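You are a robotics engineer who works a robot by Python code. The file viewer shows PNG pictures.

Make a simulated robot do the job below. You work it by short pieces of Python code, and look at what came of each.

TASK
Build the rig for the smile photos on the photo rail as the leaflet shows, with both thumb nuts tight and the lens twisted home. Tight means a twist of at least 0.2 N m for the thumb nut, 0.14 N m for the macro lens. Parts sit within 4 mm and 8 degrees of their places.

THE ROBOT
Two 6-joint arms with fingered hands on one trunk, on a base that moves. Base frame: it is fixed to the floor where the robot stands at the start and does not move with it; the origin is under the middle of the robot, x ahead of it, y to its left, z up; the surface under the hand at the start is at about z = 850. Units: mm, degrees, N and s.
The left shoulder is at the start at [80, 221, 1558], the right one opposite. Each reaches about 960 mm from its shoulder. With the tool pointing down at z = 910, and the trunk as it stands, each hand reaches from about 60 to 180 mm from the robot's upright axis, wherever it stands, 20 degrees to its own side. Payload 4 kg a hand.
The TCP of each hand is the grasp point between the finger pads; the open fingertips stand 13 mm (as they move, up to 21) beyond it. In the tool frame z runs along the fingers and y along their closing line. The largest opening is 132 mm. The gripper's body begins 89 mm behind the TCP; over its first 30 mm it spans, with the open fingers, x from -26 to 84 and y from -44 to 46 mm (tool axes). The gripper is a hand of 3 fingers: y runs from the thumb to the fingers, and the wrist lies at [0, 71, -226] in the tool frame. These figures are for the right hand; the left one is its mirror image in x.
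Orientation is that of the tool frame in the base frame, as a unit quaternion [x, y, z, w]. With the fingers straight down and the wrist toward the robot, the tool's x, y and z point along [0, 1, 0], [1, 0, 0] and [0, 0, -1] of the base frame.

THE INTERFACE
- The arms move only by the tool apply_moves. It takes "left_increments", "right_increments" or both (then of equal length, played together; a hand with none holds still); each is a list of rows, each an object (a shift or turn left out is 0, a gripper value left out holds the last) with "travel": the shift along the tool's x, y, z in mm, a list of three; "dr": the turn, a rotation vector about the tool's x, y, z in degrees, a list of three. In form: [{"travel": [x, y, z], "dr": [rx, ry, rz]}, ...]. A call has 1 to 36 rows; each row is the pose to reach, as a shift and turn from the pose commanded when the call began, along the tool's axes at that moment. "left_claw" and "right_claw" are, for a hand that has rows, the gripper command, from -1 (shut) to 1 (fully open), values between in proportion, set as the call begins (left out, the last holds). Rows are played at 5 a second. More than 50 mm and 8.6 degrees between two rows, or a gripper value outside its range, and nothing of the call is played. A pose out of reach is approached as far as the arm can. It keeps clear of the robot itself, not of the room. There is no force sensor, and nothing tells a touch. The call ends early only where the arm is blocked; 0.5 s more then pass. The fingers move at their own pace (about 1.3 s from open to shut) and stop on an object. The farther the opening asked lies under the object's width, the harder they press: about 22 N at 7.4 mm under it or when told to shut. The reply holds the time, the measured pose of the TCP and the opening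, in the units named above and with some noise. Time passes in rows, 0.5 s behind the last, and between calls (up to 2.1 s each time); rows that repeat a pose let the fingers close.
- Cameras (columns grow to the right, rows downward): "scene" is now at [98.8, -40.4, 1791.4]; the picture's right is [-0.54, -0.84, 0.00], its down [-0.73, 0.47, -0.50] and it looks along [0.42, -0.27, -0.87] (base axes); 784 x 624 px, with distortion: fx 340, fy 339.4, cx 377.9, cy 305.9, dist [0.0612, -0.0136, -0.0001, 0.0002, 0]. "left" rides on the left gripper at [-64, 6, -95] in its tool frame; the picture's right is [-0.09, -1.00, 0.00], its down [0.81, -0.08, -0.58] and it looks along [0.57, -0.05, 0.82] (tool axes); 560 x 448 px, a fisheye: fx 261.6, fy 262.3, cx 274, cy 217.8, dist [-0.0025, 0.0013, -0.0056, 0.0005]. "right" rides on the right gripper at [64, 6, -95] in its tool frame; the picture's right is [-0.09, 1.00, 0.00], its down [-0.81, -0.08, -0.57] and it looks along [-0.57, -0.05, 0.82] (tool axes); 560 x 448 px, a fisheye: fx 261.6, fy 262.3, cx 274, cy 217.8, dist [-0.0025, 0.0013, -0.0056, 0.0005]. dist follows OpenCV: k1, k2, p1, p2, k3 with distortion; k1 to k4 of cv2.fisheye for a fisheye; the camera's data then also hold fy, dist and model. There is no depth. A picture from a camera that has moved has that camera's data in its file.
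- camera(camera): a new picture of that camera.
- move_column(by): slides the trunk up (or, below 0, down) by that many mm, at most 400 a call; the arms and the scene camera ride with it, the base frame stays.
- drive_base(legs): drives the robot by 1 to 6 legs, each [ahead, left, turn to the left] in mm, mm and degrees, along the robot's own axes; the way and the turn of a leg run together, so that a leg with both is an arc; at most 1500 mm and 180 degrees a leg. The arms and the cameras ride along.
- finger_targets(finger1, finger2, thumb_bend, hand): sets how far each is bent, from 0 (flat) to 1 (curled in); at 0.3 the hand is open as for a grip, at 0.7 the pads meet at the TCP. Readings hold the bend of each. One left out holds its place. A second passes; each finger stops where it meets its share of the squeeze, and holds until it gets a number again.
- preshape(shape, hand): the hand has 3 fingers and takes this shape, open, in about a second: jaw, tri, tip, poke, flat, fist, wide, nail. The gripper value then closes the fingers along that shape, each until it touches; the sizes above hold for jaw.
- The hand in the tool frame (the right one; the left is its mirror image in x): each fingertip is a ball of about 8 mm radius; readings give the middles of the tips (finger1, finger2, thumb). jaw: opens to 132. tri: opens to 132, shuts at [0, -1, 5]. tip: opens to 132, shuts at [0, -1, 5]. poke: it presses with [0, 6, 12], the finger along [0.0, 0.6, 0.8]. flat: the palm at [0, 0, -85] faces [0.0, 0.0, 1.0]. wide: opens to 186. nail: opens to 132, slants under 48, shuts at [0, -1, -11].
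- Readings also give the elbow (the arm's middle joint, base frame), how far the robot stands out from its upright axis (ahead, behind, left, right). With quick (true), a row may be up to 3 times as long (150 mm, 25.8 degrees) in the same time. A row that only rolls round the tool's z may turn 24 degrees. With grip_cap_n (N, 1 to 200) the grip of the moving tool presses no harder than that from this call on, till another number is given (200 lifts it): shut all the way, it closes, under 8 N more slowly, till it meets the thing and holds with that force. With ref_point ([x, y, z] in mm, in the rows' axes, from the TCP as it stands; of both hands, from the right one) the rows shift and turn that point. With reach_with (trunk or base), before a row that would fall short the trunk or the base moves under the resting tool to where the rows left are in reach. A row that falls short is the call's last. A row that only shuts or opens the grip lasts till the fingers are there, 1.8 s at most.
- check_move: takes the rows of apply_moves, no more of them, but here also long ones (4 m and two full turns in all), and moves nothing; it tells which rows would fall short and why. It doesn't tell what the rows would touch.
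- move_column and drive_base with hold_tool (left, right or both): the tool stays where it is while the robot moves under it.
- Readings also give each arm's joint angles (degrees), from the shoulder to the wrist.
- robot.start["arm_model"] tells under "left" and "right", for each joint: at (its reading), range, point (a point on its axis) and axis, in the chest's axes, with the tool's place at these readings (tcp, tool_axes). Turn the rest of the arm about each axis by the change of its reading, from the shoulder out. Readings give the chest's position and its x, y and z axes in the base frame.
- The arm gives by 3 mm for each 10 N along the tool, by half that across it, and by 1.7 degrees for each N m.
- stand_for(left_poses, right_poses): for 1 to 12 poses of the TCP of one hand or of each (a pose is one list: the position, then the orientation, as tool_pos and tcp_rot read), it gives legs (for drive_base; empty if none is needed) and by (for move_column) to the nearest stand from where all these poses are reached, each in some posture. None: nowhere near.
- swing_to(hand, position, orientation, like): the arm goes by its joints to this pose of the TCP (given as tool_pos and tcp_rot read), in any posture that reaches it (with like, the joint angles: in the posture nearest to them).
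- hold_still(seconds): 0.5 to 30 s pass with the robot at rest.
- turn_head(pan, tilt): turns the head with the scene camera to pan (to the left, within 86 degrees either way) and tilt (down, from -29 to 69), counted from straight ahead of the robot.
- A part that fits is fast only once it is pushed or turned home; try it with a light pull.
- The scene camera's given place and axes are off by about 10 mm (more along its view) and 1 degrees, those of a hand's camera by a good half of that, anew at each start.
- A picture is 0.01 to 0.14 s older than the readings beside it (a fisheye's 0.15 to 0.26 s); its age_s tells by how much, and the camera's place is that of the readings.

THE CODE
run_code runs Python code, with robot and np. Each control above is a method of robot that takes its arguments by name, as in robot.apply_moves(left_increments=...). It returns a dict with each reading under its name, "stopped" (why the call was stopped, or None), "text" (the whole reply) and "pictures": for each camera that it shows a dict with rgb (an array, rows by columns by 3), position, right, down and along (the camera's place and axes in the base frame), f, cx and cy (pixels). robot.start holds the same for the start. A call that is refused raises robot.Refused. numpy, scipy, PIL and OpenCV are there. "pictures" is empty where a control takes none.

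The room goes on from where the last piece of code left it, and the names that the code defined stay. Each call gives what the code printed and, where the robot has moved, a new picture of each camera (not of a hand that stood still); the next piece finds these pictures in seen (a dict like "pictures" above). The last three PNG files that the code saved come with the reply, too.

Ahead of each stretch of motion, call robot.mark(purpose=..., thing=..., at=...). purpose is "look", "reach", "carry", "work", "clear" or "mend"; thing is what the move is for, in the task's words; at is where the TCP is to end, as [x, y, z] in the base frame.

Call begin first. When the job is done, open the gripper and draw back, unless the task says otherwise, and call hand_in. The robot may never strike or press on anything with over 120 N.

Request:
begin()

```text
The code runs in /workdir/runs/start0.
time_s: 0.0
left_tool_pos: [584.4, 91.3, 944.0]
left_tcp_rot: [0.707, 0.707, 0.0, -0.001]
left_gripper_width: 131.9
left_shape: jaw
left_bend: [0.3, 0.3, 0.3]
left_fingertips: [[-11.5, 74.0, 4.9], [12.2, 74.1, 5.6], [-0.2, -75.5, 4.3]]
left_joint angles: [-12.7, 38.1, 0.0, 38.5, 9.0, -115.5, 13.7]
left_elbow: [334.1, 163.6, 1286.8]
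right_tool_pos: [599.8, -220.2, 941.7]
right_tcp_rot: [0.707, 0.707, -0.001, 0.0]
right_gripper_width: 131.7
right_shape: jaw
right_bend: [0.3, 0.3, 0.3]
right_fingertips: [[11.6, 73.7, 5.1], [-11.2, 73.5, 5.1], [-0.4, -75.1, 4.1]]
right_joint angles: [0.0, 38.8, 0.0, 37.3, 0.0, -115.9, 0.0]
right_elbow: [342.9, -220.3, 1288.4]
trunk travel left (down, up): [-811.0, 29.0]
robot x, y, heading: [-0.8, -0.4, 0.1]
stands out: [726.0, 290.0, 306.0, 293.0]
chest position: [5.6, -1.7, 1557.1]
chest axes: [[1.0, 0.0, -0.0035], [0.0, 1.0, 0.0004], [0.0035, -0.0004, 1.0]]
head pan, tilt: [-32.5, 60.1]
at 0 s; pictures: scene, right, left
```

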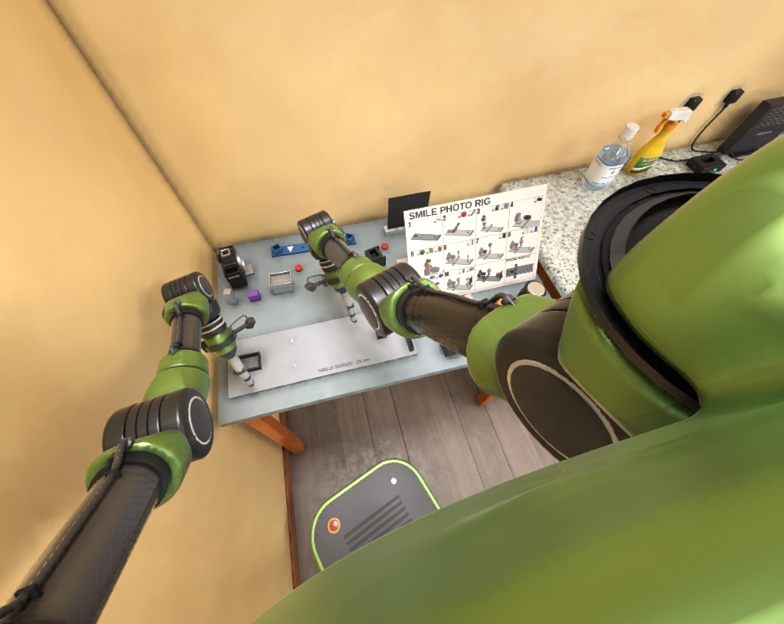

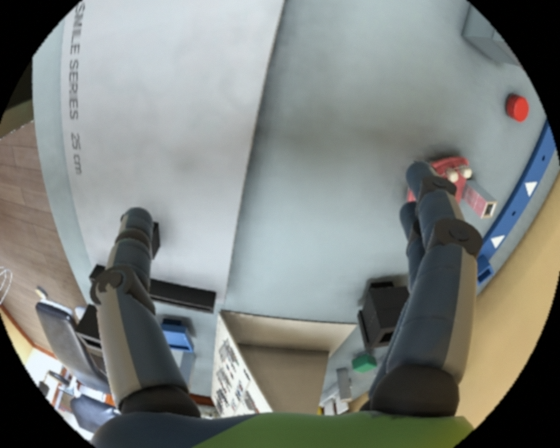

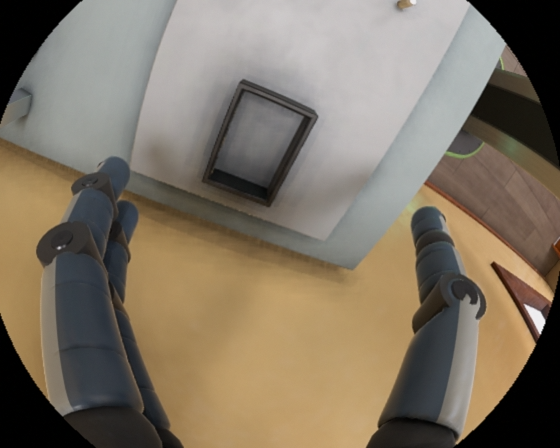

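```python
import numpy as np, cv2, json
from PIL import Image
s=robot.start
print({k:(v if k not in('pictures','text') else '...') for k,v in s.items()})
P=s['pictures']
for k in P: print(k,{a:b for a,b in P[k].items() if a!='rgb'})
def crop(im,box,sc,name):
    x0,y0,x1,y1=box
    c=im[y0:y1,x0:x1]
    c=cv2.resize(c,None,fx=sc,fy=sc,interpolation=cv2.INTER_CUBIC)
    Image.fromarray(c).save(name)
crop(P['scene']['rgb'],(395,175,560,310),7,'a.png')
crop(P['scene']['rgb'],(200,190,470,430),4.5,'b.png')
```

```text
{'stopped': None, 'text': '...', 'time_s': 0.0, 'left_tool_pos': [584.4, 91.3, 944.0], 'left_tcp_rot': [0.707, 0.707, 0.0, -0.001], 'left_gripper_width': 131.9, 'left_shape': 'jaw', 'left_bend': [0.3, 0.3, 0.3], 'left_fingertips': [[-11.5, 74.0, 4.9], [12.2, 74.1, 5.6], [-0.2, -75.5, 4.3]], 'left_joint angles': [-12.7, 38.1, 0.0, 38.5, 9.0, -115.5, 13.7], 'left_elbow': [334.1, 163.6, 1286.8], 'right_tool_pos': [599.8, -220.2, 941.7], 'right_tcp_rot': [0.707, 0.707, -0.001, 0.0], 'right_gripper_width': 131.7, 'right_shape': 'jaw', 'right_bend': [0.3, 0.3, 0.3], 'right_fingertips': [[11.6, 73.7, 5.1], [-11.2, 73.5, 5.1], [-0.4, -75.1, 4.1]], 'right_joint angles': [0.0, 38.8, 0.0, 37.3, 0.0, -115.9, 0.0], 'right_elbow': [342.9, -220.3, 1288.4], 'trunk travel left (down, up)': [-811.0, 29.0], 'robot x, y, heading': [-0.8, -0.4, 0.1], 'stands out': [726.0, 290.0, 306.0, 293.0], 'chest position': [5.6, -1.7, 1557.1], 'chest axes': [[1.0, 0.0, -0.0035], [0.0, 1.0, 0.0004], [0.0035, -0.0004, 1.0]], 'head pan, tilt': [-32.5, 60.1], 'pictures': '...', 'arm_model': {'left': {'at': [-12.68, 38.12, 0.0, 38.51, 8.96, -115.53, 13.68], 'range': [[-107.0, 107.0], [-66.0, 124.0], [0.0, 0.0], [2.0, 147.0], [-164.0, 164.0], [-115.0, 115.0], [-172.0, 172.0]], 'point': [[74.1, 221.5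, 103.9], [74.5, 221.4, 0.3], [142.6, 206.1, -87.9], [330.4, 164.0, -270.4], [425.9, 142.5, -332.2], [646.9, 92.8, -385.2], [602.2, 92.8, -439.1]], 'axis': [[-0.0035, 0.0004, 1.0], [-0.2195, -0.9756, -0.0004], [0.0, 0.0, 0.0], [-0.2195, -0.9756, -0.0004], [-0.95, 0.2136, 0.2278], [-0.1822, -0.9716, 0.1513], [0.6383, 0.0002, 0.7698]], 'slides': [False, False, False, False, False, False, False], 'tcp': [577.5, 92.7, -611.3], 'tool_axes': [[0.0001, 1.0, -0.0003], [1.0, -0.0001, 0.0058], [0.0058, -0.0003, -1.0]]}, 'right': {'at': [0.0, 38.77, 0.0, 37.28, 0.0, -115.93, 0.0], 'range': [[-107.0, 107.0], [-66.0, 124.0], [0.0, 0.0], [2.0, 147.0], [-164.0, 164.0], [-115.0, 115.0], [-172.0, 172.0]], 'point': [[74.1, -220.2, 104.1], [74.5, -220.2, 0.5], [145.3, -220.3, -87.0], [339.9, -220.3, -267.2], [437.2, -220.4, -330.0], [663.1, -220.4, -385.2], [618.4, -220.4, -439.1]], 'axis': [[0.0035, -0.0004, -1.0], [0.0, -1.0, 0.0004], [0.0, 0.0, 0.0], [0.0, -1.0, 0.0004], [0.9714, -0.0001, -0.2375], [0.0, -1.0, 0.0004], [-0.6383, -0.0003, -0.7698]], 'slides': [False, False, False, False, False, False, False], 'tcp': [593.7, -220.5, -611.3], 'tool_axes': [[0.0, 1.0, -0.0004], [1.0, 0.0, 0.0059], [0.0059, -0.0004, -1.0]]}}}
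scene {'position': array([  98.8,  -40.4, 1791.4]), 'right': array([-0.537 , -0.8436,  0.0016]), 'down': array([-0.733 ,  0.4657, -0.4957]), 'along': array([ 0.4175, -0.2674, -0.8685]), 'f': 340.0, 'cx': 377.9, 'cy': 305.9, 'fy': 339.4, 'dist': array([ 0.0612, -0.0136, -0.0001,  0.0002,  0.    ]), 'model': 'radial', 'age_s': 0.039}
right {'position': array([ 606.7, -157.3, 1037.5]), 'right': array([ 0.9956, -0.094 ,  0.0014]), 'down': array([-0.0777, -0.8142,  0.5752]), 'along': array([-0.0529, -0.5729, -0.818 ]), 'f': 261.6, 'cx': 274.0, 'cy': 217.8, 'fy': 262.3, 'dist': array([-0.0025,  0.0013, -0.0056,  0.0005]), 'model': 'fisheye', 'age_s': 0.236}
left {'position': array([ 591. ,   29.8, 1037.9]), 'right': array([-0.9958, -0.0915,  0.0017]), 'down': array([-0.0738,  0.8145,  0.5754]), 'along': array([-0.0541,  0.5729, -0.8179]), 'f': 261.6, 'cx': 274.0, 'cy': 217.8, 'fy': 262.3, 'dist': array([-0.0025,  0.0013, -0.0056,  0.0005]), 'model': 'fisheye', 'age_s': 0.214}
at 0 s; pictures: a.png, b.png
```

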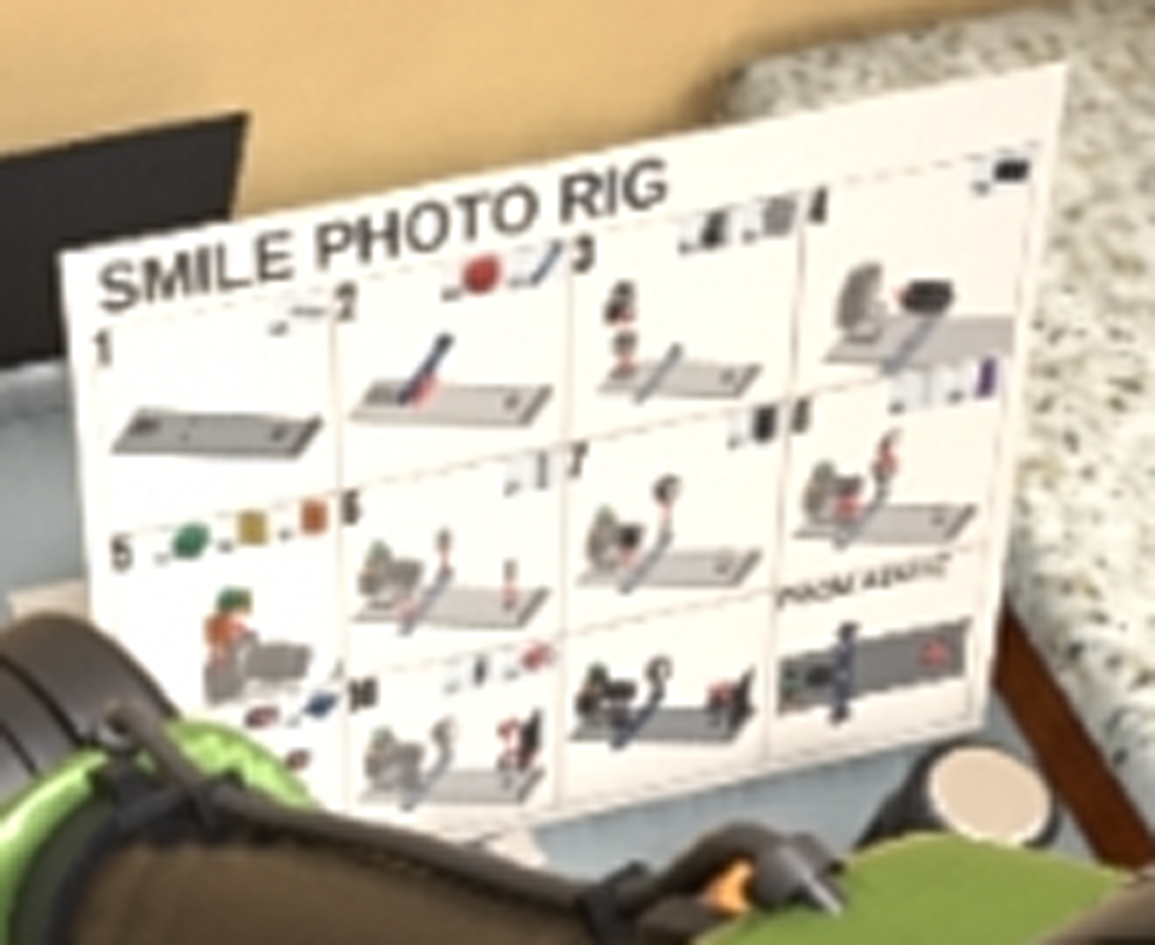

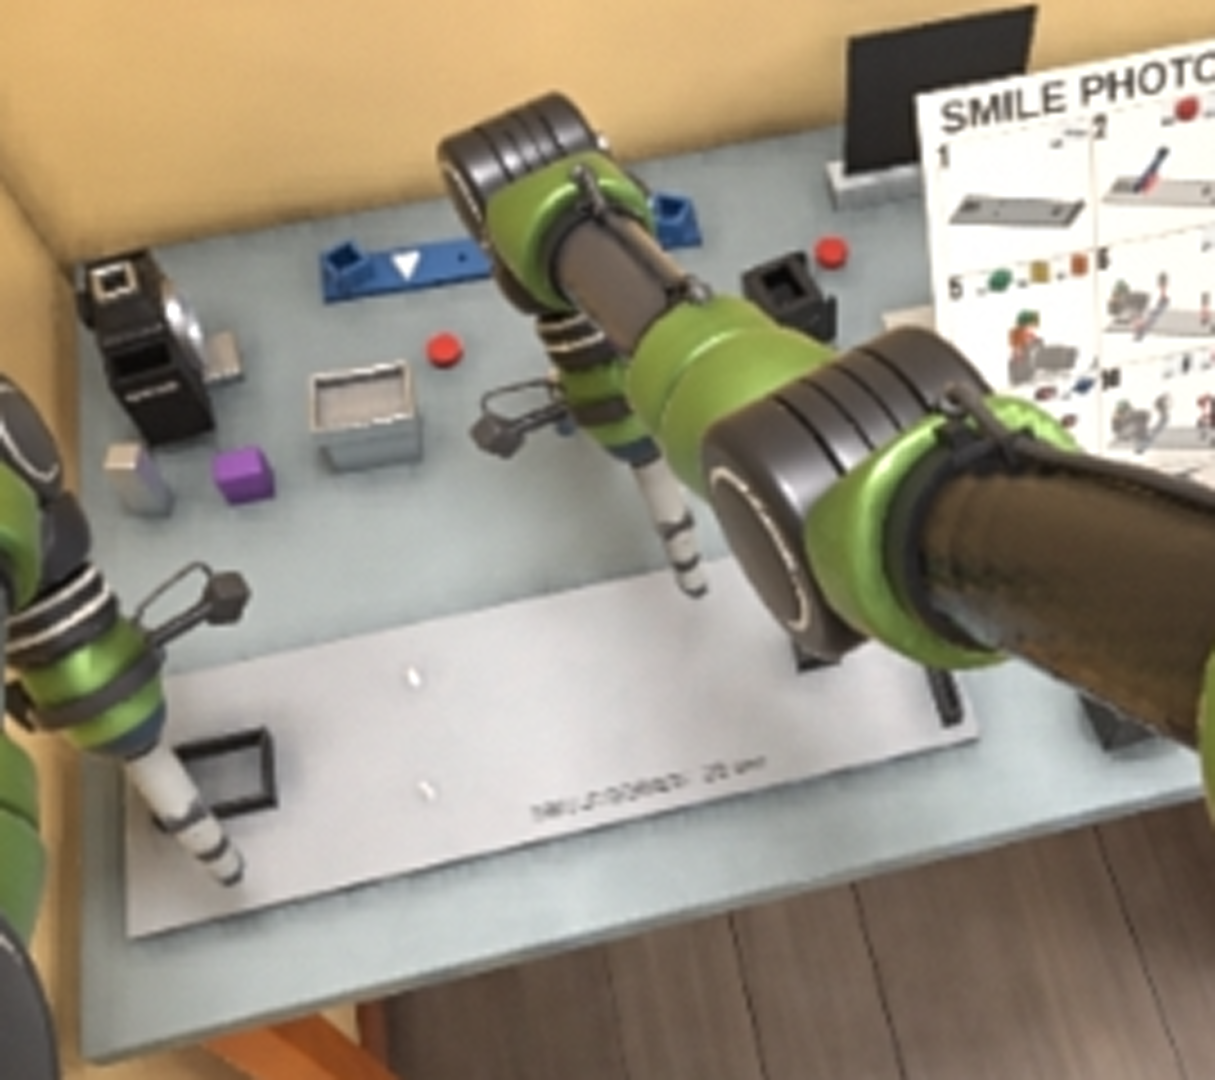

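```python
from scipy.spatial.transform import Rotation as Rot
def Kof(c): return np.array([[c['f'],0,c['cx']],[0,c.get('fy',c['f']),c['cy']],[0,0,1.]])
def Rof(c):
    M=np.array([c['right'],c['down'],c['along']],float)
    u,_,vt=np.linalg.svd(M); return u@vt
def proj(c,X):
    X=np.atleast_2d(np.array(X,float)); Y=(X-np.array(c['position']))@Rof(c).T
    d=np.array(c['dist'],float)
    if c['model']=='fisheye':
        r=np.hypot(Y[:,0],Y[:,1])+1e-12; th=np.arctan2(r,Y[:,2])
        td=th*(1+d[0]*th**2+d[1]*th**4+d[2]*th**6+d[3]*th**8)
        x=Y[:,0]/r*td; y=Y[:,1]/r*td
    else:
        z=np.where(Y[:,2]>1,Y[:,2],np.nan)
        a=Y[:,0]/z;b=Y[:,1]/z;r2=a*a+b*b
        r2=np.where(r2<3.5,r2,np.nan)
        k=1+d[0]*r2+d[1]*r2**2+d[4]*r2**3
        x=a*k+2*d[2]*a*b+d[3]*(r2+2*a*a); y=b*k+d[2]*(r2+2*b*b)+2*d[3]*a*b
    return np.stack([c['f']*x+c['cx'],c['fy']*y+c['cy']],1)
def ray(c,uv):
    u,v=uv; x=(u-c['cx'])/c['f']; y=(v-c['cy'])/c['fy']; d=np.array(c['dist'],float)
    if c['model']=='fisheye':
        td=np.hypot(x,y)+1e-12; th=td
        for _ in range(30): th=td/(1+d[0]*th**2+d[1]*th**4+d[2]*th**6+d[3]*th**8)
        w=np.array([np.sin(th)*x/td,np.sin(th)*y/td,np.cos(th)])
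    else:
        a,b=x,y
        for _ in range(30):
            r2=a*a+b*b;k=1+d[0]*r2+d[1]*r2**2+d[4]*r2**3
            a=(x-2*d[2]*a*b-d[3]*(r2+2*a*a))/k; b=(y-d[2]*(r2+2*b*b)-2*d[3]*a*b)/k
        w=np.array([a,b,1.]); w/=np.linalg.norm(w)
    return Rof(c).T@w
def hit(c,uv,z=850):
    r=ray(c,uv); p=np.array(c['position'],float); return p+r*(z-p[2])/r[2]
def tri(obs):
    A=np.zeros((3,3));b=np.zeros(3)
    for c,uv in obs:
        r=ray(c,uv);M=np.eye(3)-np.outer(r,r);A+=M;b+=M@np.array(c['position'])
    X=np.linalg.solve(A,b)
    return X,[np.round(proj(c,X)[0]-uv,1) for c,uv in obs]
def warp(c,o,eu,ev,w,h):
    U,V=np.meshgrid(np.arange(w),np.arange(h))
    X=np.array(o,float)+U.reshape(-1,1)*np.array(eu,float)+V.reshape(-1,1)*np.array(ev,float)
    uv=np.nan_to_num(proj(c,X),nan=-10).reshape(h,w,2).astype(np.float32)
    return cv2.remap(c['rgb'],uv[...,0],uv[...,1],cv2.INTER_CUBIC)
def top(c,x0,x1,y0,y1,z=850,sc=1.5,name=None,grid=50):
    w=int((y1-y0)*sc);h=int((x1-x0)*sc)
    im=warp(c,[x1,y1,z],[0,-1/sc,0],[-1/sc,0,0],w,h).copy()
    if grid:
        for x in range(int(np.ceil(x0/grid))*grid,int(x1)+1,grid):
            v=int(round((x1-x)*sc)); cv2.line(im,(0,v),(12,v),(255,0,0),1); cv2.putText(im,str(x),(14,v+4),0,0.4,(255,0,0),1)
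            for y in range(int(np.ceil(y0/grid))*grid,int(y1)+1,grid):
                u=int(round((y1-y)*sc)); cv2.drawMarker(im,(u,v),(255,0,0),cv2.MARKER_CROSS,5,1)
        for y in range(int(np.ceil(y0/grid))*grid,int(y1)+1,grid):
            u=int(round((y1-y)*sc)); cv2.putText(im,str(y),(u-12,12),0,0.4,(255,0,0),1)
    if name: Image.fromarray(im).save(name)
    return im
np.set_printoptions(precision=1,suppress=True,linewidth=160)
S0=P['scene'];R0=P['right'];L0=P['left']
top(S0,350,1050,-800,300,name='a.png',sc=1.2)
for uv in [(404,210),(547,184),(535,281),(470,294)]:
    print(uv,hit(S0,uv))
```

```text
(404, 210) [ 851.  -637.9  850. ]
(547, 184) [  660.7 -1184.2   850. ]
(535, 281) [ 354.1 -816.7  850. ]
(470, 294) [ 428.8 -606.   850. ]
at 0 s; pictures: a.png
```

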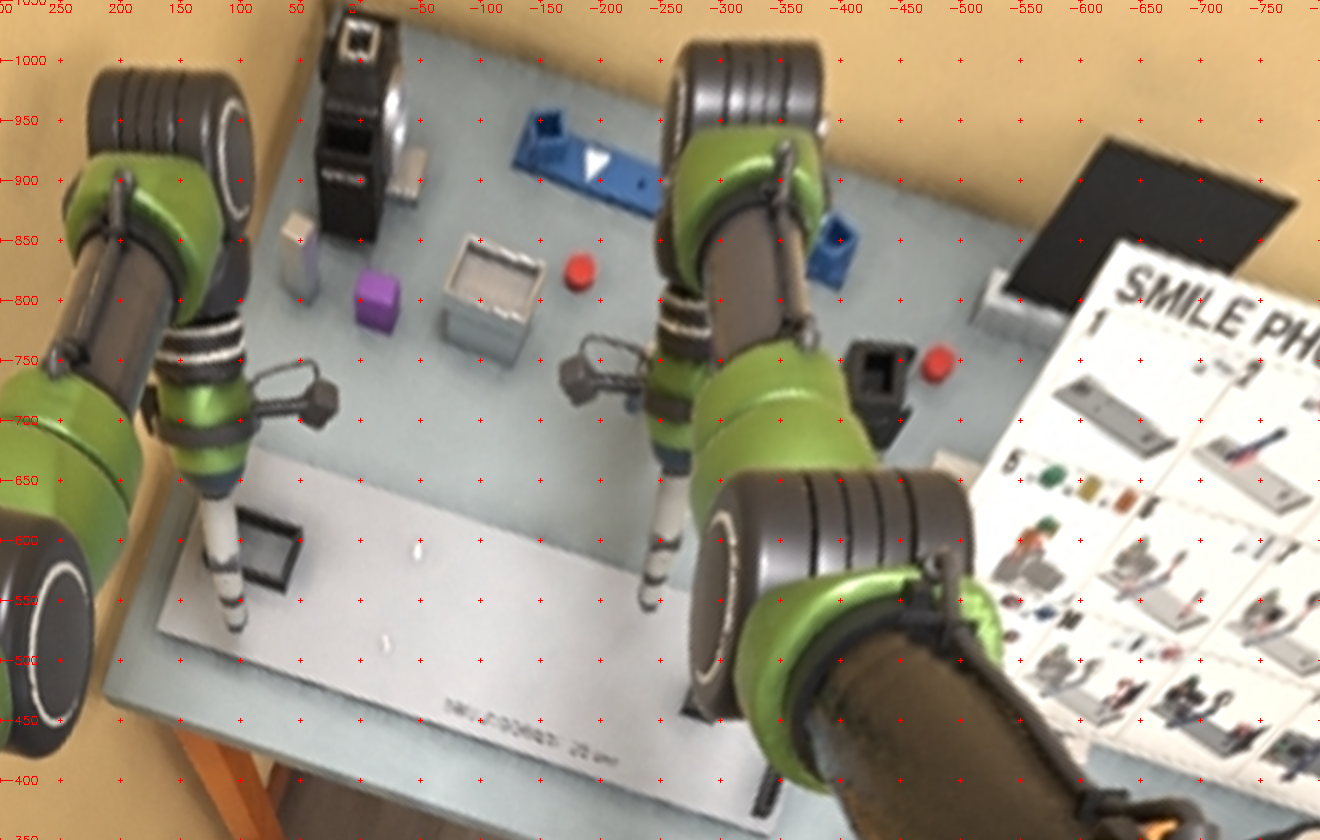

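```python
crop(R0['rgb'],(0,224,420,448),3,'a.png')
crop(R0['rgb'],(340,0,560,420),2.6,'b.png')
crop(S0['rgb'],(370,170,600,380),5,'c.png')
```

```text
at 0 s; pictures: a.png, b.png, c.png
```

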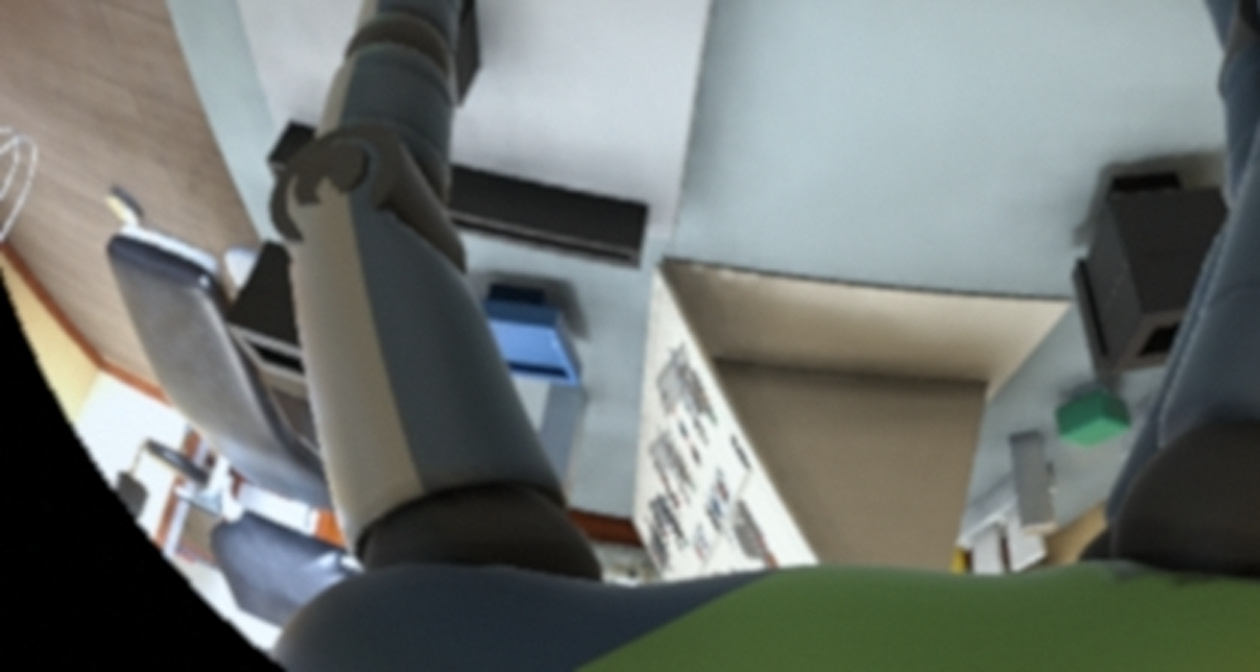

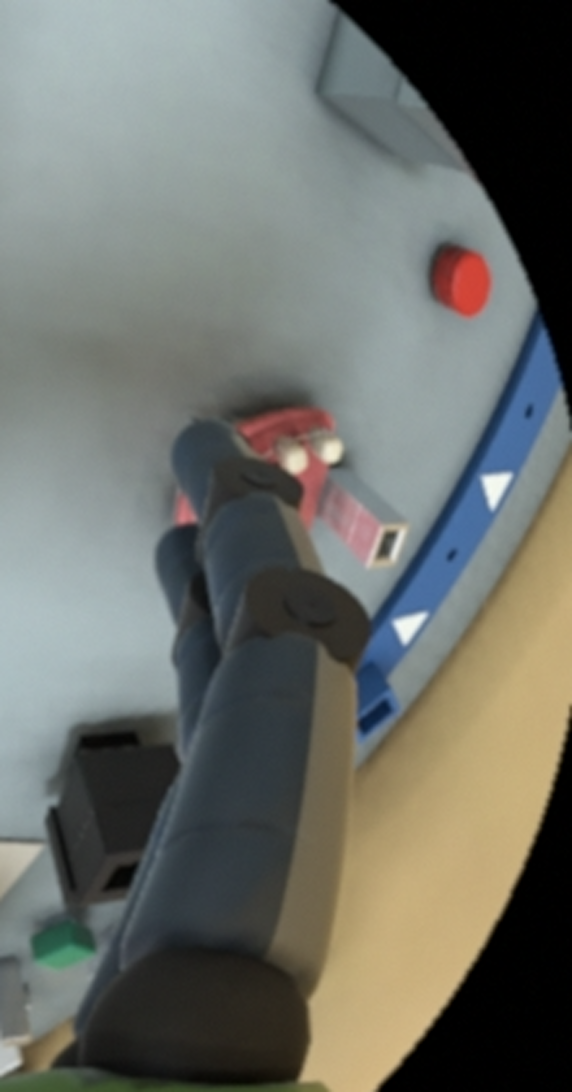

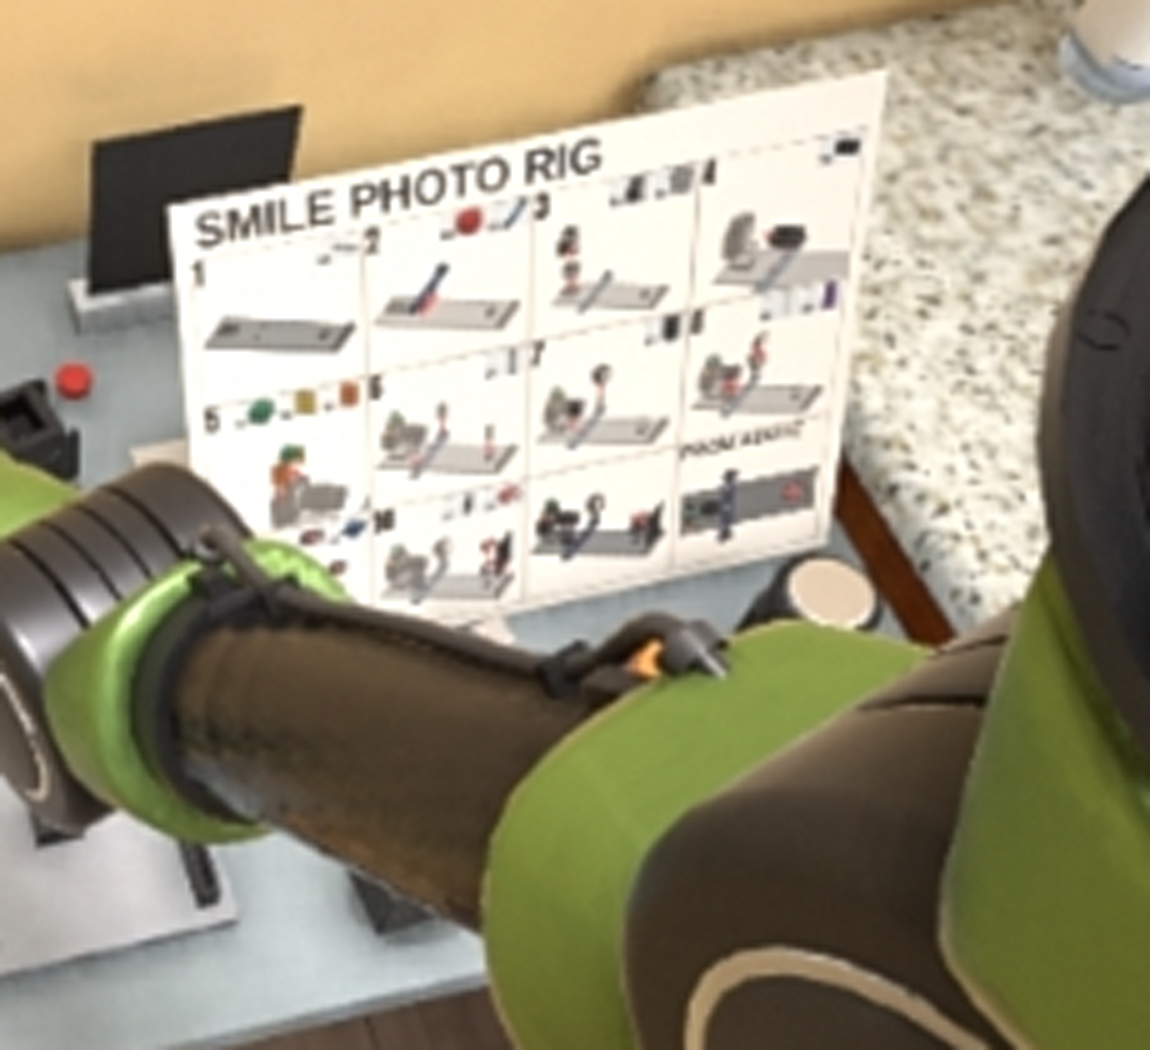

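```python
BL=hit(R0,(221.5,311)); BR=hit(S0,(535,281.5)); print(BL,BR,np.linalg.norm(BL-BR))
print(hit(R0,(357,324)), hit(S0,(396,260)))
e=(BR-BL)/np.linalg.norm(BR-BL); print(e, np.degrees(np.arctan2(e[1],e[0])))
# top corners: find tilt and height
from scipy.optimize import least_squares
n=np.array([-e[1],e[0],0]); 
def f(p):
    up=p[0]*n+np.array([0,0,p[1]])
    return np.r_[proj(S0,BL+up)[0]-(403.6,211),proj(S0,BR+up)[0]-(547.3,184)]
r=least_squares(f,[100,250]);print(r.x,r.fun,n)
up=r.x[0]*n+np.array([0,0,r.x[1]]);H=np.linalg.norm(up)
ims=[robot.camera(camera='scene')['pictures']['scene'] for i in range(6)]
av=dict(ims[0]);av['rgb']=np.mean([i['rgb'] for i in ims],0).astype(np.uint8)
print([i['position'] for i in ims])
im=warp(av,BL+up,e/3.2,-up/H/3.2,int(np.linalg.norm(BR-BL)*3.2),int(H*3.2));Image.fromarray(im).save('a.png')
```

```text
[ 515.1 -425.2  850. ] [ 352.6 -815.3  850. ] 422.60615643593485
[ 693.5 -480.7  850. ] [ 671.9 -481.   850. ]
[-0.4 -0.9  0. ] -112.60767321697493
[162.6 244.2] [-0.1 -3.7  0.4  3.8] [ 0.9 -0.4  0. ]
[array([  98.8,  -40.4, 1791.4]), array([  98.8,  -40.4, 1791.4]), array([  98.8,  -40.4, 1791.4]), array([  98.8,  -40.4, 1791.4]), array([  98.8,  -40.4, 1791.4]), array([  98.8,  -40.4, 1791.4])]
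at 0 s; pictures: a.png
```

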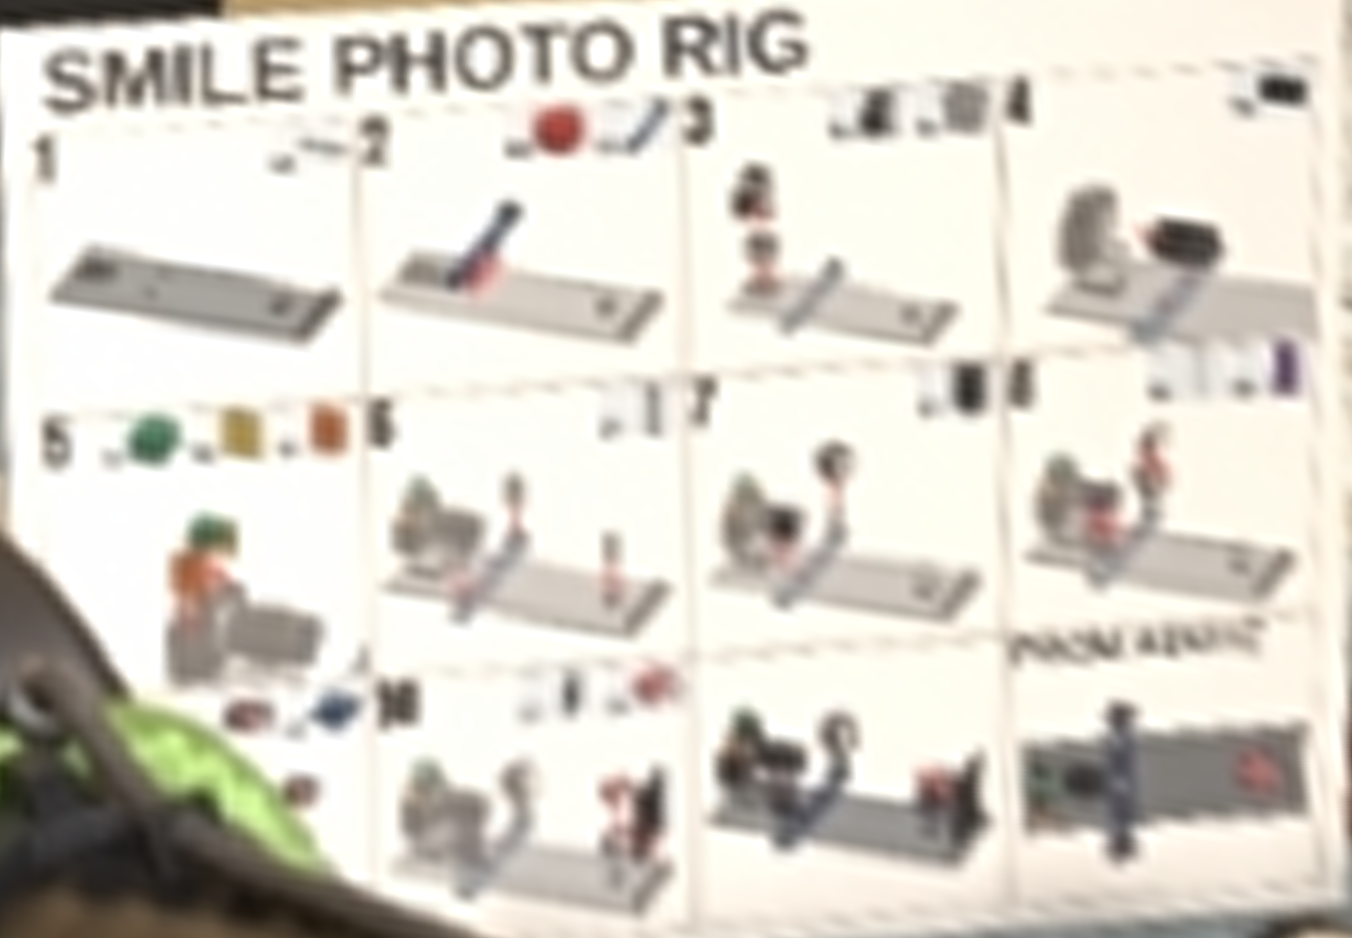

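```python
AM=robot.start['arm_model']
state=dict(robot.start)
def upd(r):
    for k,v in r.items():
        if k not in('pictures',): state[k]=v
    return r
def chest(st=None):
    st=st or state
    return np.array(st['chest position'],float), Rot.from_matrix(np.array(st['chest axes']).T).as_matrix()
def _rod(a,t):
    K=np.array([[0,-a[2],a[1]],[a[2],0,-a[0]],[-a[1],a[0],0]]);return np.eye(3)+np.sin(t)*K+(1-np.cos(t))*K@K
JI=[0,1,3,4,5,6]
MD={}
for h in AM:
    m=AM[h]; ax=np.array(m['axis'],float); nn=np.linalg.norm(ax,axis=1);nn[2]=1;ax/=nn[:,None]
    MD[h]=dict(at=np.array(m['at']),ax=ax,pt=np.array(m['point'],float),tcp=np.array(m['tcp']),R=Rot.from_matrix(np.array(m['tool_axes']).T).as_matrix(),rng=np.array(m['range']))
def fk(h,q,ch=None,full=False):
    m=MD[h]; cp,cR=ch if ch is not None else chest()
    R=cR.copy();t=cp.copy();pts=[];axs=[]
    for i in JI:
        pts.append(R@m['pt'][i]+t);axs.append(R@m['ax'][i])
        Q=_rod(m['ax'][i],np.radians(q[i]-m['at'][i]))
        t=t+R@(m['pt'][i]-Q@m['pt'][i]);R=R@Q
    p=R@m['tcp']+t;Rt=R@m['R']
    return (p,Rt,np.array(pts),np.array(axs)) if full else (p,Rt)
def ik(h,p,R,q0,ch=None,it=60,lim=True):
    q=np.array(q0,float);m=MD[h]
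    for k in range(it):
        pp,RR,pts,axs=fk(h,q,ch,True)
        e=np.r_[p-pp,Rot.from_matrix(R@RR.T).as_rotvec()*200]
        if np.linalg.norm(e)<0.05:break
        J=np.vstack([np.cross(axs,pp-pts).T,axs.T*200])
        dq=np.linalg.solve(J.T@J+np.eye(6)*25,J.T@e)
        mx=np.abs(dq).max()
        if mx>0.35:dq*=0.35/mx
        q[JI]+=np.degrees(dq)
        if lim:q=np.clip(q,m['rng'][:,0],m['rng'][:,1])
    return q,np.linalg.norm(e)
def margin(h,q):
    r=MD[h]['rng'];return np.min(np.minimum(q-r[:,0],r[:,1]-q)[JI])
def Rdown(yaw):
    # tool y (thumb->fingers) points along base heading yaw (deg), z down
    a=np.radians(yaw);y=np.array([np.cos(a),np.sin(a),0]);z=np.array([0,0,-1.]);return np.stack([np.cross(y,z),y,z],1)
def qnow(h): return np.array(state[h+'_joint angles'],float)
def pose(h): return np.array(state[h+'_tool_pos'],float),Rot.from_quat(state[h+'_tcp_rot']).as_matrix()
for h in('left','right'): print(fk(h,qnow(h))[0],pose(h)[0])
for h,p in(('right',[600,-220,900]),('left',[600,60,900])):
  for sg in(1,-1):
    q=qnow(h)
    for yaw in range(0,sg*241,sg*20):
        q,e=ik(h,np.array(p,float),Rdown(yaw),q,lim=False)
        print(h,yaw,q,round(e,1),round(margin(h,q)))
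```

```text
[580.7  91.  943.6] [584.4  91.3 944. ]
[ 597.7 -222.   944. ] [ 599.8 -220.2  941.7]
right 0 [ -0.2  52.5   0.    2.8   0.1 -95.1   0.2] 13.0 1
right 20 [ -2.6  48.9   0.   10.  -11.1 -97.4 -15. ] 14.0 8
right 40 [ -4.7  44.1   0.   18.9 -22.  -96.9 -31.2] 0.0 17
right 60 [ -6.5  35.4   0.   35.5 -31.3 -96.3 -49.8] 0.0 19
right 80 [ -7.7  29.    0.   46.5 -37.8 -89.9 -67.3] 0.0 25
right 100 [ -8.   23.5   0.   55.5 -40.7 -80.3 -84.3] 0.0 35
right 120 [  -7.4   18.7    0.    62.7  -39.5  -69.  -102.1] 0.0 46
right 140 [  -5.8   14.9    0.    68.1  -33.1  -57.5 -122.4] 0.0 50
right 160 [  -3.3   12.5    0.    71.5  -20.   -48.1 -148.1] 0.0 24
right 180 [  -0.2   11.6    0.    72.6   -0.2  -44.3 -179.7] 0.0 -8
right 200 [   2.8   12.4    0.    71.5   19.6  -48.  -211.3] 0.0 -39
right 220 [   5.3   14.9    0.    68.2   32.9  -57.3 -237.1] 0.0 -65
right 240 [   7.    18.6    0.    62.8   39.4  -68.8 -257.6] 0.0 -86
right 0 [ -0.2  52.5   0.    2.8   0.1 -95.1   0.2] 13.0 1
right -20 [  2.2  48.9   0.    9.9  11.3 -97.3  15.3] 13.9 8
right -40 [  4.3  43.9   0.   19.4  22.2 -97.   31.7] 0.0 17
right -60 [  6.1  35.2   0.   35.7  31.5 -96.2  50.2] 0.0 19
right -80 [  7.2  28.9   0.   46.7  37.9 -89.7  67.7] 0.0 25
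right -100 [  7.6  23.4   0.   55.6  40.7 -80.1  84.7] 0.0 35
right -120 [  7.   18.6   0.   62.8  39.4 -68.8 102.4] 0.0 46
right -140 [  5.3  14.9   0.   68.2  32.9 -57.3 122.9] 0.0 49
right -160 [  2.8  12.4   0.   71.5  19.6 -48.  148.7] 0.0 23
right -180 [ -0.2  11.6   0.   72.6  -0.2 -44.3 180.3] 0.0 -8
right -200 [ -3.3  12.5   0.   71.5 -20.  -48.1 211.9] 0.0 -40
right -220 [ -5.8  14.9   0.   68.1 -33.1 -57.5 237.6] 0.0 -66
right -240 [ -7.4  18.7   0.   62.7 -39.5 -69.  257.9] 0.0 -86
left 0 [-15.1  55.5   0.   -1.6   9.2 -92.5  12.1] 27.6 -4
left 20 [-13.   55.1   0.   -1.6  19.9 -88.4  25.9] 19.9 -4
left 40 [-11.3  39.5   0.   29.5  29.8 -95.3  46.9] 6.3 20
left 60 [-10.1  37.2   0.   32.1  37.3 -86.3  61.8] 0.0 29
left 80 [ -9.6  29.7   0.   45.3  40.9 -78.9  80. ] 0.0 36
left 100 [-10.1  24.1   0.   54.5  40.5 -68.4  98.1] 0.0 47
left 120 [-11.5  19.8   0.   61.1  34.9 -57.2 118.4] 0.0 54
left 140 [-13.8  17.    0.   65.2  22.6 -47.5 143.6] 0.0 28
left 160 [-16.7  15.8   0.   66.8   3.2 -42.8 175.1] 0.0 -3
left 180 [-19.6  16.5   0.   65.9 -17.6 -45.5 207.8] 0.0 -36
left 200 [-22.1  18.8   0.   62.5 -32.1 -54.1 234.9] 0.0 -63
left 220 [-23.8  22.7   0.   56.7 -39.5 -65.1 256.3] 0.0 -84
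left 240 [-24.5  28.    0.   48.3 -41.3 -76.  274.8] 0.0 -103
left 0 [-15.1  55.5   0.   -1.6   9.2 -92.5  12.1] 27.6 -4
left -20 [-17.4  55.6   0.   -1.6  -1.6 -93.5  -2.1] 29.6 -4
left -40 [-19.7  55.4   0.   -1.6 -12.4 -91.6 -16.2] 25.9 -4
left -60 [-21.7  54.9   0.   -1.6 -22.9 -86.6 -29.8] 16.8 -4
left -80 [-23.3  46.2   0.   14.9 -32.5 -86.3 -47.1] 1.4 13
left -100 [-24.3  34.8   0.   36.6 -38.7 -84.6 -67.3] 0.0 30
left -120 [-24.5  28.    0.   48.3 -41.3 -76.  -85.2] 0.0 39
left -140 [ -23.8   22.7    0.    56.7  -39.5  -65.1 -103.7] 0.0 50
left -160 [ -22.1   18.8    0.    62.5  -32.1  -54.1 -125.1] 0.0 47
left -180 [ -19.6   16.5    0.    65.9  -17.6  -45.5 -152.2] 0.0 20
left -200 [ -16.7   15.8    0.    66.8    3.2  -42.8 -184.9] 0.0 -13
left -220 [ -13.8   17.     0.    65.2   22.6  -47.5 -216.4] 0.0 -44
left -240 [ -11.5   19.8    0.    61.1   34.9  -57.2 -241.6] 0.0 -70
at 0 s; pictures: none, as the robot has not moved
```

```python
from scipy.spatial.transform import Slerp
from scipy.interpolate import CubicSpline, PchipInterpolator
cmd={h:pose(h) for h in('left','right')}
LOG=[]
def sync(h,n=4):
    ps=[];qs=[]
    for i in range(n):
        r=robot.camera(camera=h)
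        if h+'_tool_pos' in r: upd(r)
        ps.append(state[h+'_tool_pos']);qs.append(state[h+'_tcp_rot'])
    cmd[h]=(np.mean(ps,0),Rot.from_quat(qs).mean().as_matrix())
r=robot.camera(camera='right');print(r.keys())
def path(p0,R0,wps,v=40,w=7.5,blend=25,ease=True):
    """waypoints (p,R) -> evenly timed rows along a corner-rounded polyline"""
    Ps=[np.array(p0,float)]+[np.array(a[0],float) for a in wps]; Rs=[R0]+[a[1] for a in wps]
    vs=[(a[2] if len(a)>2 else v) for a in wps]
    T=[0]
    for i in range(1,len(Ps)):
        d=np.linalg.norm(Ps[i]-Ps[i-1]);a=np.degrees(Rot.from_matrix(Rs[i]@Rs[i-1].T).magnitude())
        T.append(T[-1]+max(d/vs[i-1],a/w,1e-3))
    T=np.array(T);sl=Slerp(T,Rot.from_matrix(np.array(Rs)));Ps=np.array(Ps)
    def pos(t):
        p=np.array([np.interp(t,T,Ps[:,k]) for k in range(3)])
        for i in range(1,len(T)-1):
            v0=(Ps[i]-Ps[i-1])/(T[i]-T[i-1]);v1=(Ps[i+1]-Ps[i])/(T[i+1]-T[i])
            b=min(blend/max(np.linalg.norm(v0),np.linalg.norm(v1),1e-6),(T[i]-T[i-1])/2,(T[i+1]-T[i])/2)
            if b>0 and abs(t-T[i])<b: p=p+(v1-v0)*(b-abs(t-T[i]))**2/(4*b)
        return p
    Tt=T[-1]
    ea=min(1.5,Tt) if ease else 0
    n=max(1,int(np.ceil(Tt+ea-1e-6)));out=[]
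    for k in range(1,n+1):
        s=k/n*(Tt+ea)
        if ea>0:
            if s<ea:t=s*s/(2*ea)
            elif s>Tt:t=Tt-(Tt+ea-s)**2/(2*ea)
            else:t=s-ea/2
        else:t=s
        t=min(max(t,0),Tt);out.append((pos(t),sl(t).as_matrix()))
    return out
def rows_of(h,ps):
    p0,R0=cmd[h]
    return [{'travel':[round(float(x),3) for x in R0.T@(p-p0)],'dr':[round(float(x),3) for x in Rot.from_matrix(R0.T@R).as_rotvec(degrees=True)]} for p,R in ps]
def sim(h,ps,q=None,verbose=False,ch=None):
    q=qnow(h) if q is None else q;worst=(999,0);qs=[]
    for i,(p,R) in enumerate(ps):
        q1,e=ik(h,p,R,q,ch)
        if verbose:print(i,p,q1,round(e,1),round(margin(h,q1)))
        worst=(min(worst[0],margin(h,q1)),max(worst[1],e));q=q1;qs.append(q.copy())
    return np.round(worst,1),qs
def show(r,h):
    p,R=pose(h);print(h,'t',r.get('time_s'),'pos',p,'d_cmd',p-cmd[h][0],'rot_err',Rot.from_matrix(R@cmd[h][1].T).as_rotvec(degrees=True),'w',state[h+'_gripper_width'],'stopped',r['stopped'],'q',qnow(h))
def play(h,ps,claw=None,quiet=False,**kw):
    r=None
    for i in range(0,len(ps),36):
        ch=ps[i:i+36];a={h+'_increments':rows_of(h,ch)}
        if claw is not None:a[h+'_claw']=float(claw)
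        r=upd(robot.apply_moves(**a,**kw))
        cmd[h]=ch[-1];LOG.append(r['text'])
        if r['stopped']:
            print('STOPPED',r['text']);cmd[h]=pose(h);break
    if not quiet:show(r,h)
    return r
def go(h,wps,claw=None,v=40,w=7.5,blend=25,ease=True,**kw):
    return play(h,path(*cmd[h],wps,v,w,blend,ease),claw,**kw)
def chk(h,wps,verbose=False,**kw):
    ps=path(*cmd[h],wps,**kw);wv,qs=sim(h,ps,verbose=verbose)
    print('rows',len(ps),'margin,err',wv,'qend',qs[-1])
    r=robot.check_move(**{h+'_increments':rows_of(h,ps[-36:] if len(ps)<=36 else ps[::2][-36:]+[])});print(r['text'][:600])
# camera in tool frame
CAM={}
for h,c in(('right',R0),('left',L0)):
    p,R=pose(h);CAM[h]=(R.T@(c['position']-p),R.T@Rof(c).T);print(h,CAM[h][0]);print(np.round(CAM[h][1],3).tolist())
def lookpose(h,cpos,along,right):
    a=np.array(along,float);a/=np.linalg.norm(a);r=np.array(right,float);r-=a*(r@a);r/=np.linalg.norm(r)
    Rc=np.stack([r,np.cross(a,r),a],1);Rt=Rc@CAM[h][1].T
    return np.array(cpos)-Rt@CAM[h][0],Rt
nl=np.cross(e_:= (BR-BL)/np.linalg.norm(BR-BL), up/H); print(nl)
c1=BL+(BR-BL)*0.27+up*0.47+nl*185
c2=BL+(BR-BL)*0.74+up*0.47+nl*185
LP1=lookpose('right',c1,-nl,e_);LP2=lookpose('right',c2,-nl,e_)
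print(c1,LP1,c2,LP2[0])
chk('right',[([560,-260,1010],Rdown(25)),([430,-400,1040],LP1[1]),LP1],verbose=True)
```

```text
dict_keys(['stopped', 'text', 'taken', 'pictures'])
right [ 62.8   6.8 -95.9]
[[-0.094, -0.815, -0.572], [0.996, -0.079, -0.052], [-0.003, -0.574, 0.819]]
left [-61.4   6.5 -94. ]
[[-0.091, 0.815, 0.572], [-0.996, -0.075, -0.053], [-0.0, -0.574, 0.819]]
[-0.8  0.3  0.6]
[ 399.6 -500.7 1067.3] (array([ 489.9, -537.1, 1006.5]), array([[ 0. , -0.4,  0.9],
       [ 0.1, -0.9, -0.4],
       [ 1. ,  0.1,  0. ]])) [ 323.3 -684.1 1067.3] [ 413.6 -720.5 1006.5]
0 [ 596.  -224.   948.2] [  -0.1   38.1    0.    39.2   -1.7 -115.    -2.5] 13.0 0
1 [ 585.5 -234.5  966.3] [   0.1   33.6    0.    50.7   -7.1 -115.   -10.9] 47.7 0
2 [ 573.8 -246.2  986.3] [   0.3   29.9    0.    60.9  -13.7 -115.   -21.5] 74.7 0
3 [ 563.  -257.1 1003.3] [   0.4   27.1    0.    68.8  -20.4 -115.   -32.7] 88.1 0
4 [ 554.8 -265.6 1011.1] [   2.9   23.7    0.    76.4  -17.3 -115.   -32.6] 94.3 0
5 [ 548.3 -272.6 1012.7] [   6.1   20.4    0.    82.2  -11.2 -115.   -29. ] 91.7 0
6 [ 541.8 -279.6 1014.2] [   9.4   17.1    0.    87.1   -5.  -115.   -25.4] 84.5 0
7 [ 535.4 -286.5 1015.7] [  12.9   13.9    0.    91.2    1.1 -115.   -22. ] 73.3 0
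8 [ 528.9 -293.5 1017.2] [  16.3   10.8    0.    94.7    7.  -115.   -19. ] 58.7 0
9 [ 522.4 -300.5 1018.7] [  19.8    7.7    0.    97.6   12.7 -115.   -16.5] 41.4 0
10 [ 516.  -307.4 1020.2] [  23.4    4.6    0.   100.    18.1 -115.   -14.5] 22.5 0
11 [ 509.5 -314.4 1021.7] [  27.     1.5    0.   102.    23.4 -115.   -13.1] 2.5 0
12 [ 503.  -321.3 1023.1] [  30.6   -1.4    0.   103.5   28.5 -111.6  -12.2] 0.0 3
13 [ 496.6 -328.3 1024.6] [  34.1   -4.3    0.   104.5   33.6 -107.7  -11.9] 0.0 7
14 [ 490.1 -335.3 1026.1] [  37.6   -7.     0.   104.9   38.6 -103.7  -12. ] 0.0 11
15 [ 483.6 -342.2 1027.6] [ 40.9  -9.5   0.  104.8  43.7 -99.8 -12.6] 0.0 15
16 [ 477.2 -349.2 1029.1] [ 44.  -11.9   0.  104.3  48.9 -96.  -13.5] 0.0 19
17 [ 470.7 -356.2 1030.6] [ 46.9 -14.    0.  103.4  54.2 -92.4 -14.7] 0.0 23
18 [ 464.2 -363.1 1032.1] [ 49.4 -16.    0.  102.1  59.8 -89.  -16.1] 0.0 26
19 [ 457.8 -370.1 1033.6] [ 51.5 -17.7   0.  100.6  65.5 -85.7 -17.6] 0.0 29
20 [ 451.3 -377.  1035.1] [ 53.2 -19.3   0.   98.8  71.5 -82.5 -19.3] 0.0 33
21 [ 444.9 -384.  1036.6] [ 54.2 -20.7   0.   97.   77.9 -79.3 -21.1] 0.0 36
22 [ 438.4 -391.  1038.1] [ 54.6 -21.8   0.   95.   84.7 -76.1 -23.1] 0.0 39
23 [ 432.9 -399.2 1039.1] [ 54.2 -22.6   0.   92.8  92.1 -72.7 -25.3] 0.0 42
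24 [ 440.7 -424.5 1034. ] [ 55.4 -19.1   0.   88.6  93.8 -73.  -25.7] 0.0 42
25 [ 455.9 -459.3 1025.5] [ 57.  -13.2   0.   82.4  93.3 -74.6 -25.9] 0.0 40
26 [ 471.2 -494.2 1017. ] [ 58.2  -7.    0.   75.2  93.1 -75.7 -26.9] 0.0 39
27 [ 485.  -525.8 1009.3] [ 59.1  -1.1   0.   67.6  93.2 -76.6 -28.6] 0.0 38
28 [ 489.9 -537.1 1006.5] [ 59.3   1.2   0.   64.5  93.3 -76.9 -29.4] 0.0 38
rows 29 margin,err [ 0.  94.3] qend [ 59.3   1.2   0.   64.5  93.3 -76.9 -29.4]
right hand would fall short: row 1, 2, 3, 4, 5, 6, 7, 8, 9, 10, 11, 12, 13, 14, 15, 16, 17, 18, 19, 20, 21, 22, 23, 24, 25, 26, 27 (row 1: joint 5 at its end (1 is at the shoulder); short by 8.0 mm and 2.0 degrees; another posture of the arm reaches the last pose; with reach_with the robot looks for a place from which the rows are in reach)
right fingertips at the last pose, as now bent (base frame): [[465.0, -607.0, 1027.0], [465.0, -609.0, 1003.0], [521.0, -470.0, 1001.0]]
at 0 s; pictures: scene
```

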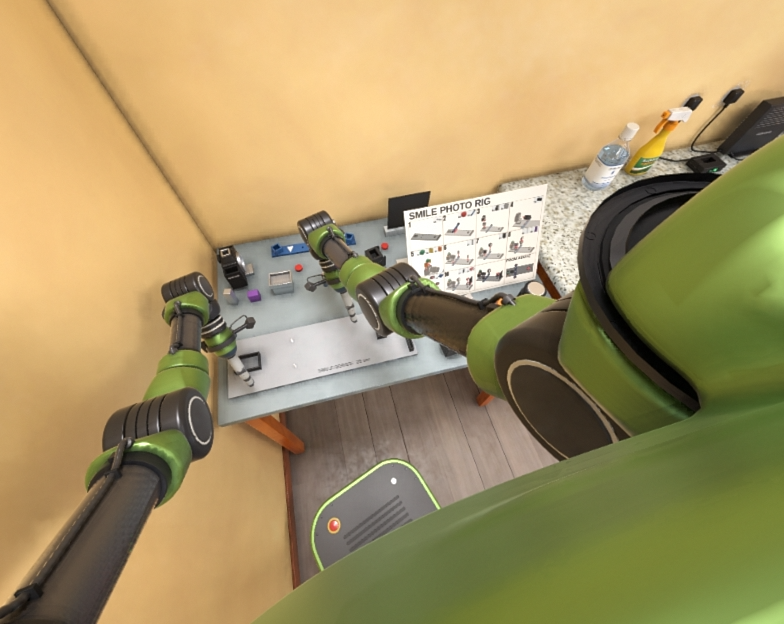

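```python
for h,sx in(('right',1),('left',-1)):
    CAM[h]=(np.array([64.*sx,6,-95]),CAM[h][1])
def jpath(h,qs,v=42,w=7.5,p_end=None,ch=None):
    """rows along a joint-space curve; model offsets at both ends are blended out"""
    qs=np.array(qs,float);d=np.r_[0,np.cumsum(np.linalg.norm(np.diff(qs,axis=0),axis=1))]
    f=PchipInterpolator(d,qs) if len(qs)>2 else (lambda t: qs[0]+(qs[1]-qs[0])*t/d[-1])
    N=120;fine=[fk(h,f(t),ch) for t in np.linspace(0,d[-1],N)]
    dp0=cmd[h][0]-fine[0][0];dr0=Rot.from_matrix(cmd[h][1]@fine[0][1].T).as_rotvec()
    dp1=np.zeros(3);dr1=np.zeros(3)
    if p_end is not None: dp1=np.array(p_end[0])-fine[-1][0];dr1=Rot.from_matrix(p_end[1]@fine[-1][1].T).as_rotvec()
    fine=[(p+dp0*(1-s)+dp1*s,Rot.from_rotvec(dr0*(1-s)+dr1*s).as_matrix()@R) for (p,R),s in zip(fine,np.linspace(0,1,N))]
    return path(*cmd[h],fine[1:],v,w,blend=0)
HANDPTS=np.array([[12,82,13],[-12,82,13],[0,-84,13],[84,0,-100],[-28,0,-100],[0,46,-100],[0,-46,-100]],float)
def handpts(h,p,R):
    Q=HANDPTS.copy()
    if h=='left':Q[:,0]*=-1
    return Q@R.T+p
def rotv(v,ax,deg): return Rot.from_rotvec(np.array(ax)/np.linalg.norm(ax)*np.radians(deg)).apply(v)
al=rotv(-nl,e_,20); print(al,-nl)
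c1=BL+(BR-BL)*0.27+up*0.5+nl*170
c2=BL+(BR-BL)*0.74+up*0.5+nl*170
LP1=lookpose('right',c1,al,-e_);LP2=lookpose('right',c2,al,-e_)
print(LP1[0],np.round(LP1[1],2).tolist(),LP2[0])
q0=qnow('right')
qm,e=ik('right',np.array([500,-290,1010.]),Rot.from_rotvec([0,-0.3,0]).as_matrix()@Rdown(35),q0);print(qm,e)
q1,e=ik('right',*LP1,qm);print(q1,e)
q2,e=ik('right',*LP2,q1);print(q2,e)
ps=jpath('right',[q0,qm,q1],p_end=LP1)
def leafclear(h,p,R):
    X=handpts(h,p,R)-BL;a=X@e_;b=X@(up/H);c=X@nl
    da=np.maximum(0,np.maximum(-a,a-423));db=np.maximum(0,b-H)
    return np.sqrt(da**2+db**2+np.maximum(c,0)**2).min()
for p,R in ps:print(p,round(leafclear('right',p,R)),round(handpts('right',p,R)[:,2].min()))
print(sim('right',ps)[0]);print(robot.check_move(right_increments=rows_of('right',ps))['text'])
```

```text
[ 0.9 -0.4 -0.2] [ 0.8 -0.3 -0.6]
[ 518.  -550.2 1037.4] [[-0.73, 0.32, 0.61], [0.2, 0.95, -0.26], [-0.66, -0.06, -0.75]] [ 441.7 -733.6 1037.4]
[   3.8    4.9    0.   100.8  -26.2 -115.   -45.5] 20.503893421731746
[ 32.2   0.1   0.   99.6 -40.4 -56.6 -79.9] 0.0006224561585944992
[  57.5   12.     0.    85.   -18.6  -41.7 -107. ] 7.679404271935664e-05
[ 601.9 -222.   941.8] 214 926
[ 605.3 -227.8  945.3] 201 923
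[ 604.1 -235.3  954.9] 188 926
[ 596.6 -244.3  970.1] 175 935
[ 581.1 -255.5  989.6] 163 950
[ 556.  -269.9 1009.1] 155 968
[ 524.6 -286.6 1014.3] 152 977
[ 503.5 -310.6 1002.4] 140 970
[ 504.  -349.9  997.3] 116 967
[ 509.6 -389.4  997.9] 94 970
[ 515.1 -428.6 1002.6] 75 978
[ 518.9 -467.5 1010.5] 60 990
[ 520.3 -505.8 1021.3] 51 1007
[ 519.  -538.9 1032.9] 47 1012
[ 518.  -550.2 1037.4] 47 1014
[0.  2.7]
right hand would fall short: row 3, 4, 5, 6, 7, 8, 9, 10, 11 (row 3: joint 5 at its end (1 is at the shoulder); short by 13.0 mm and 7.0 degrees; another posture of the arm reaches the last pose; with reach_with the robot looks for a place from which the rows are in reach)
right fingertips at the last pose, as now bent (base frame): [[535.0, -480.0, 1023.0], [552.0, -485.0, 1039.0], [495.0, -623.0, 1041.0]]
at 0 s; pictures: scene
```

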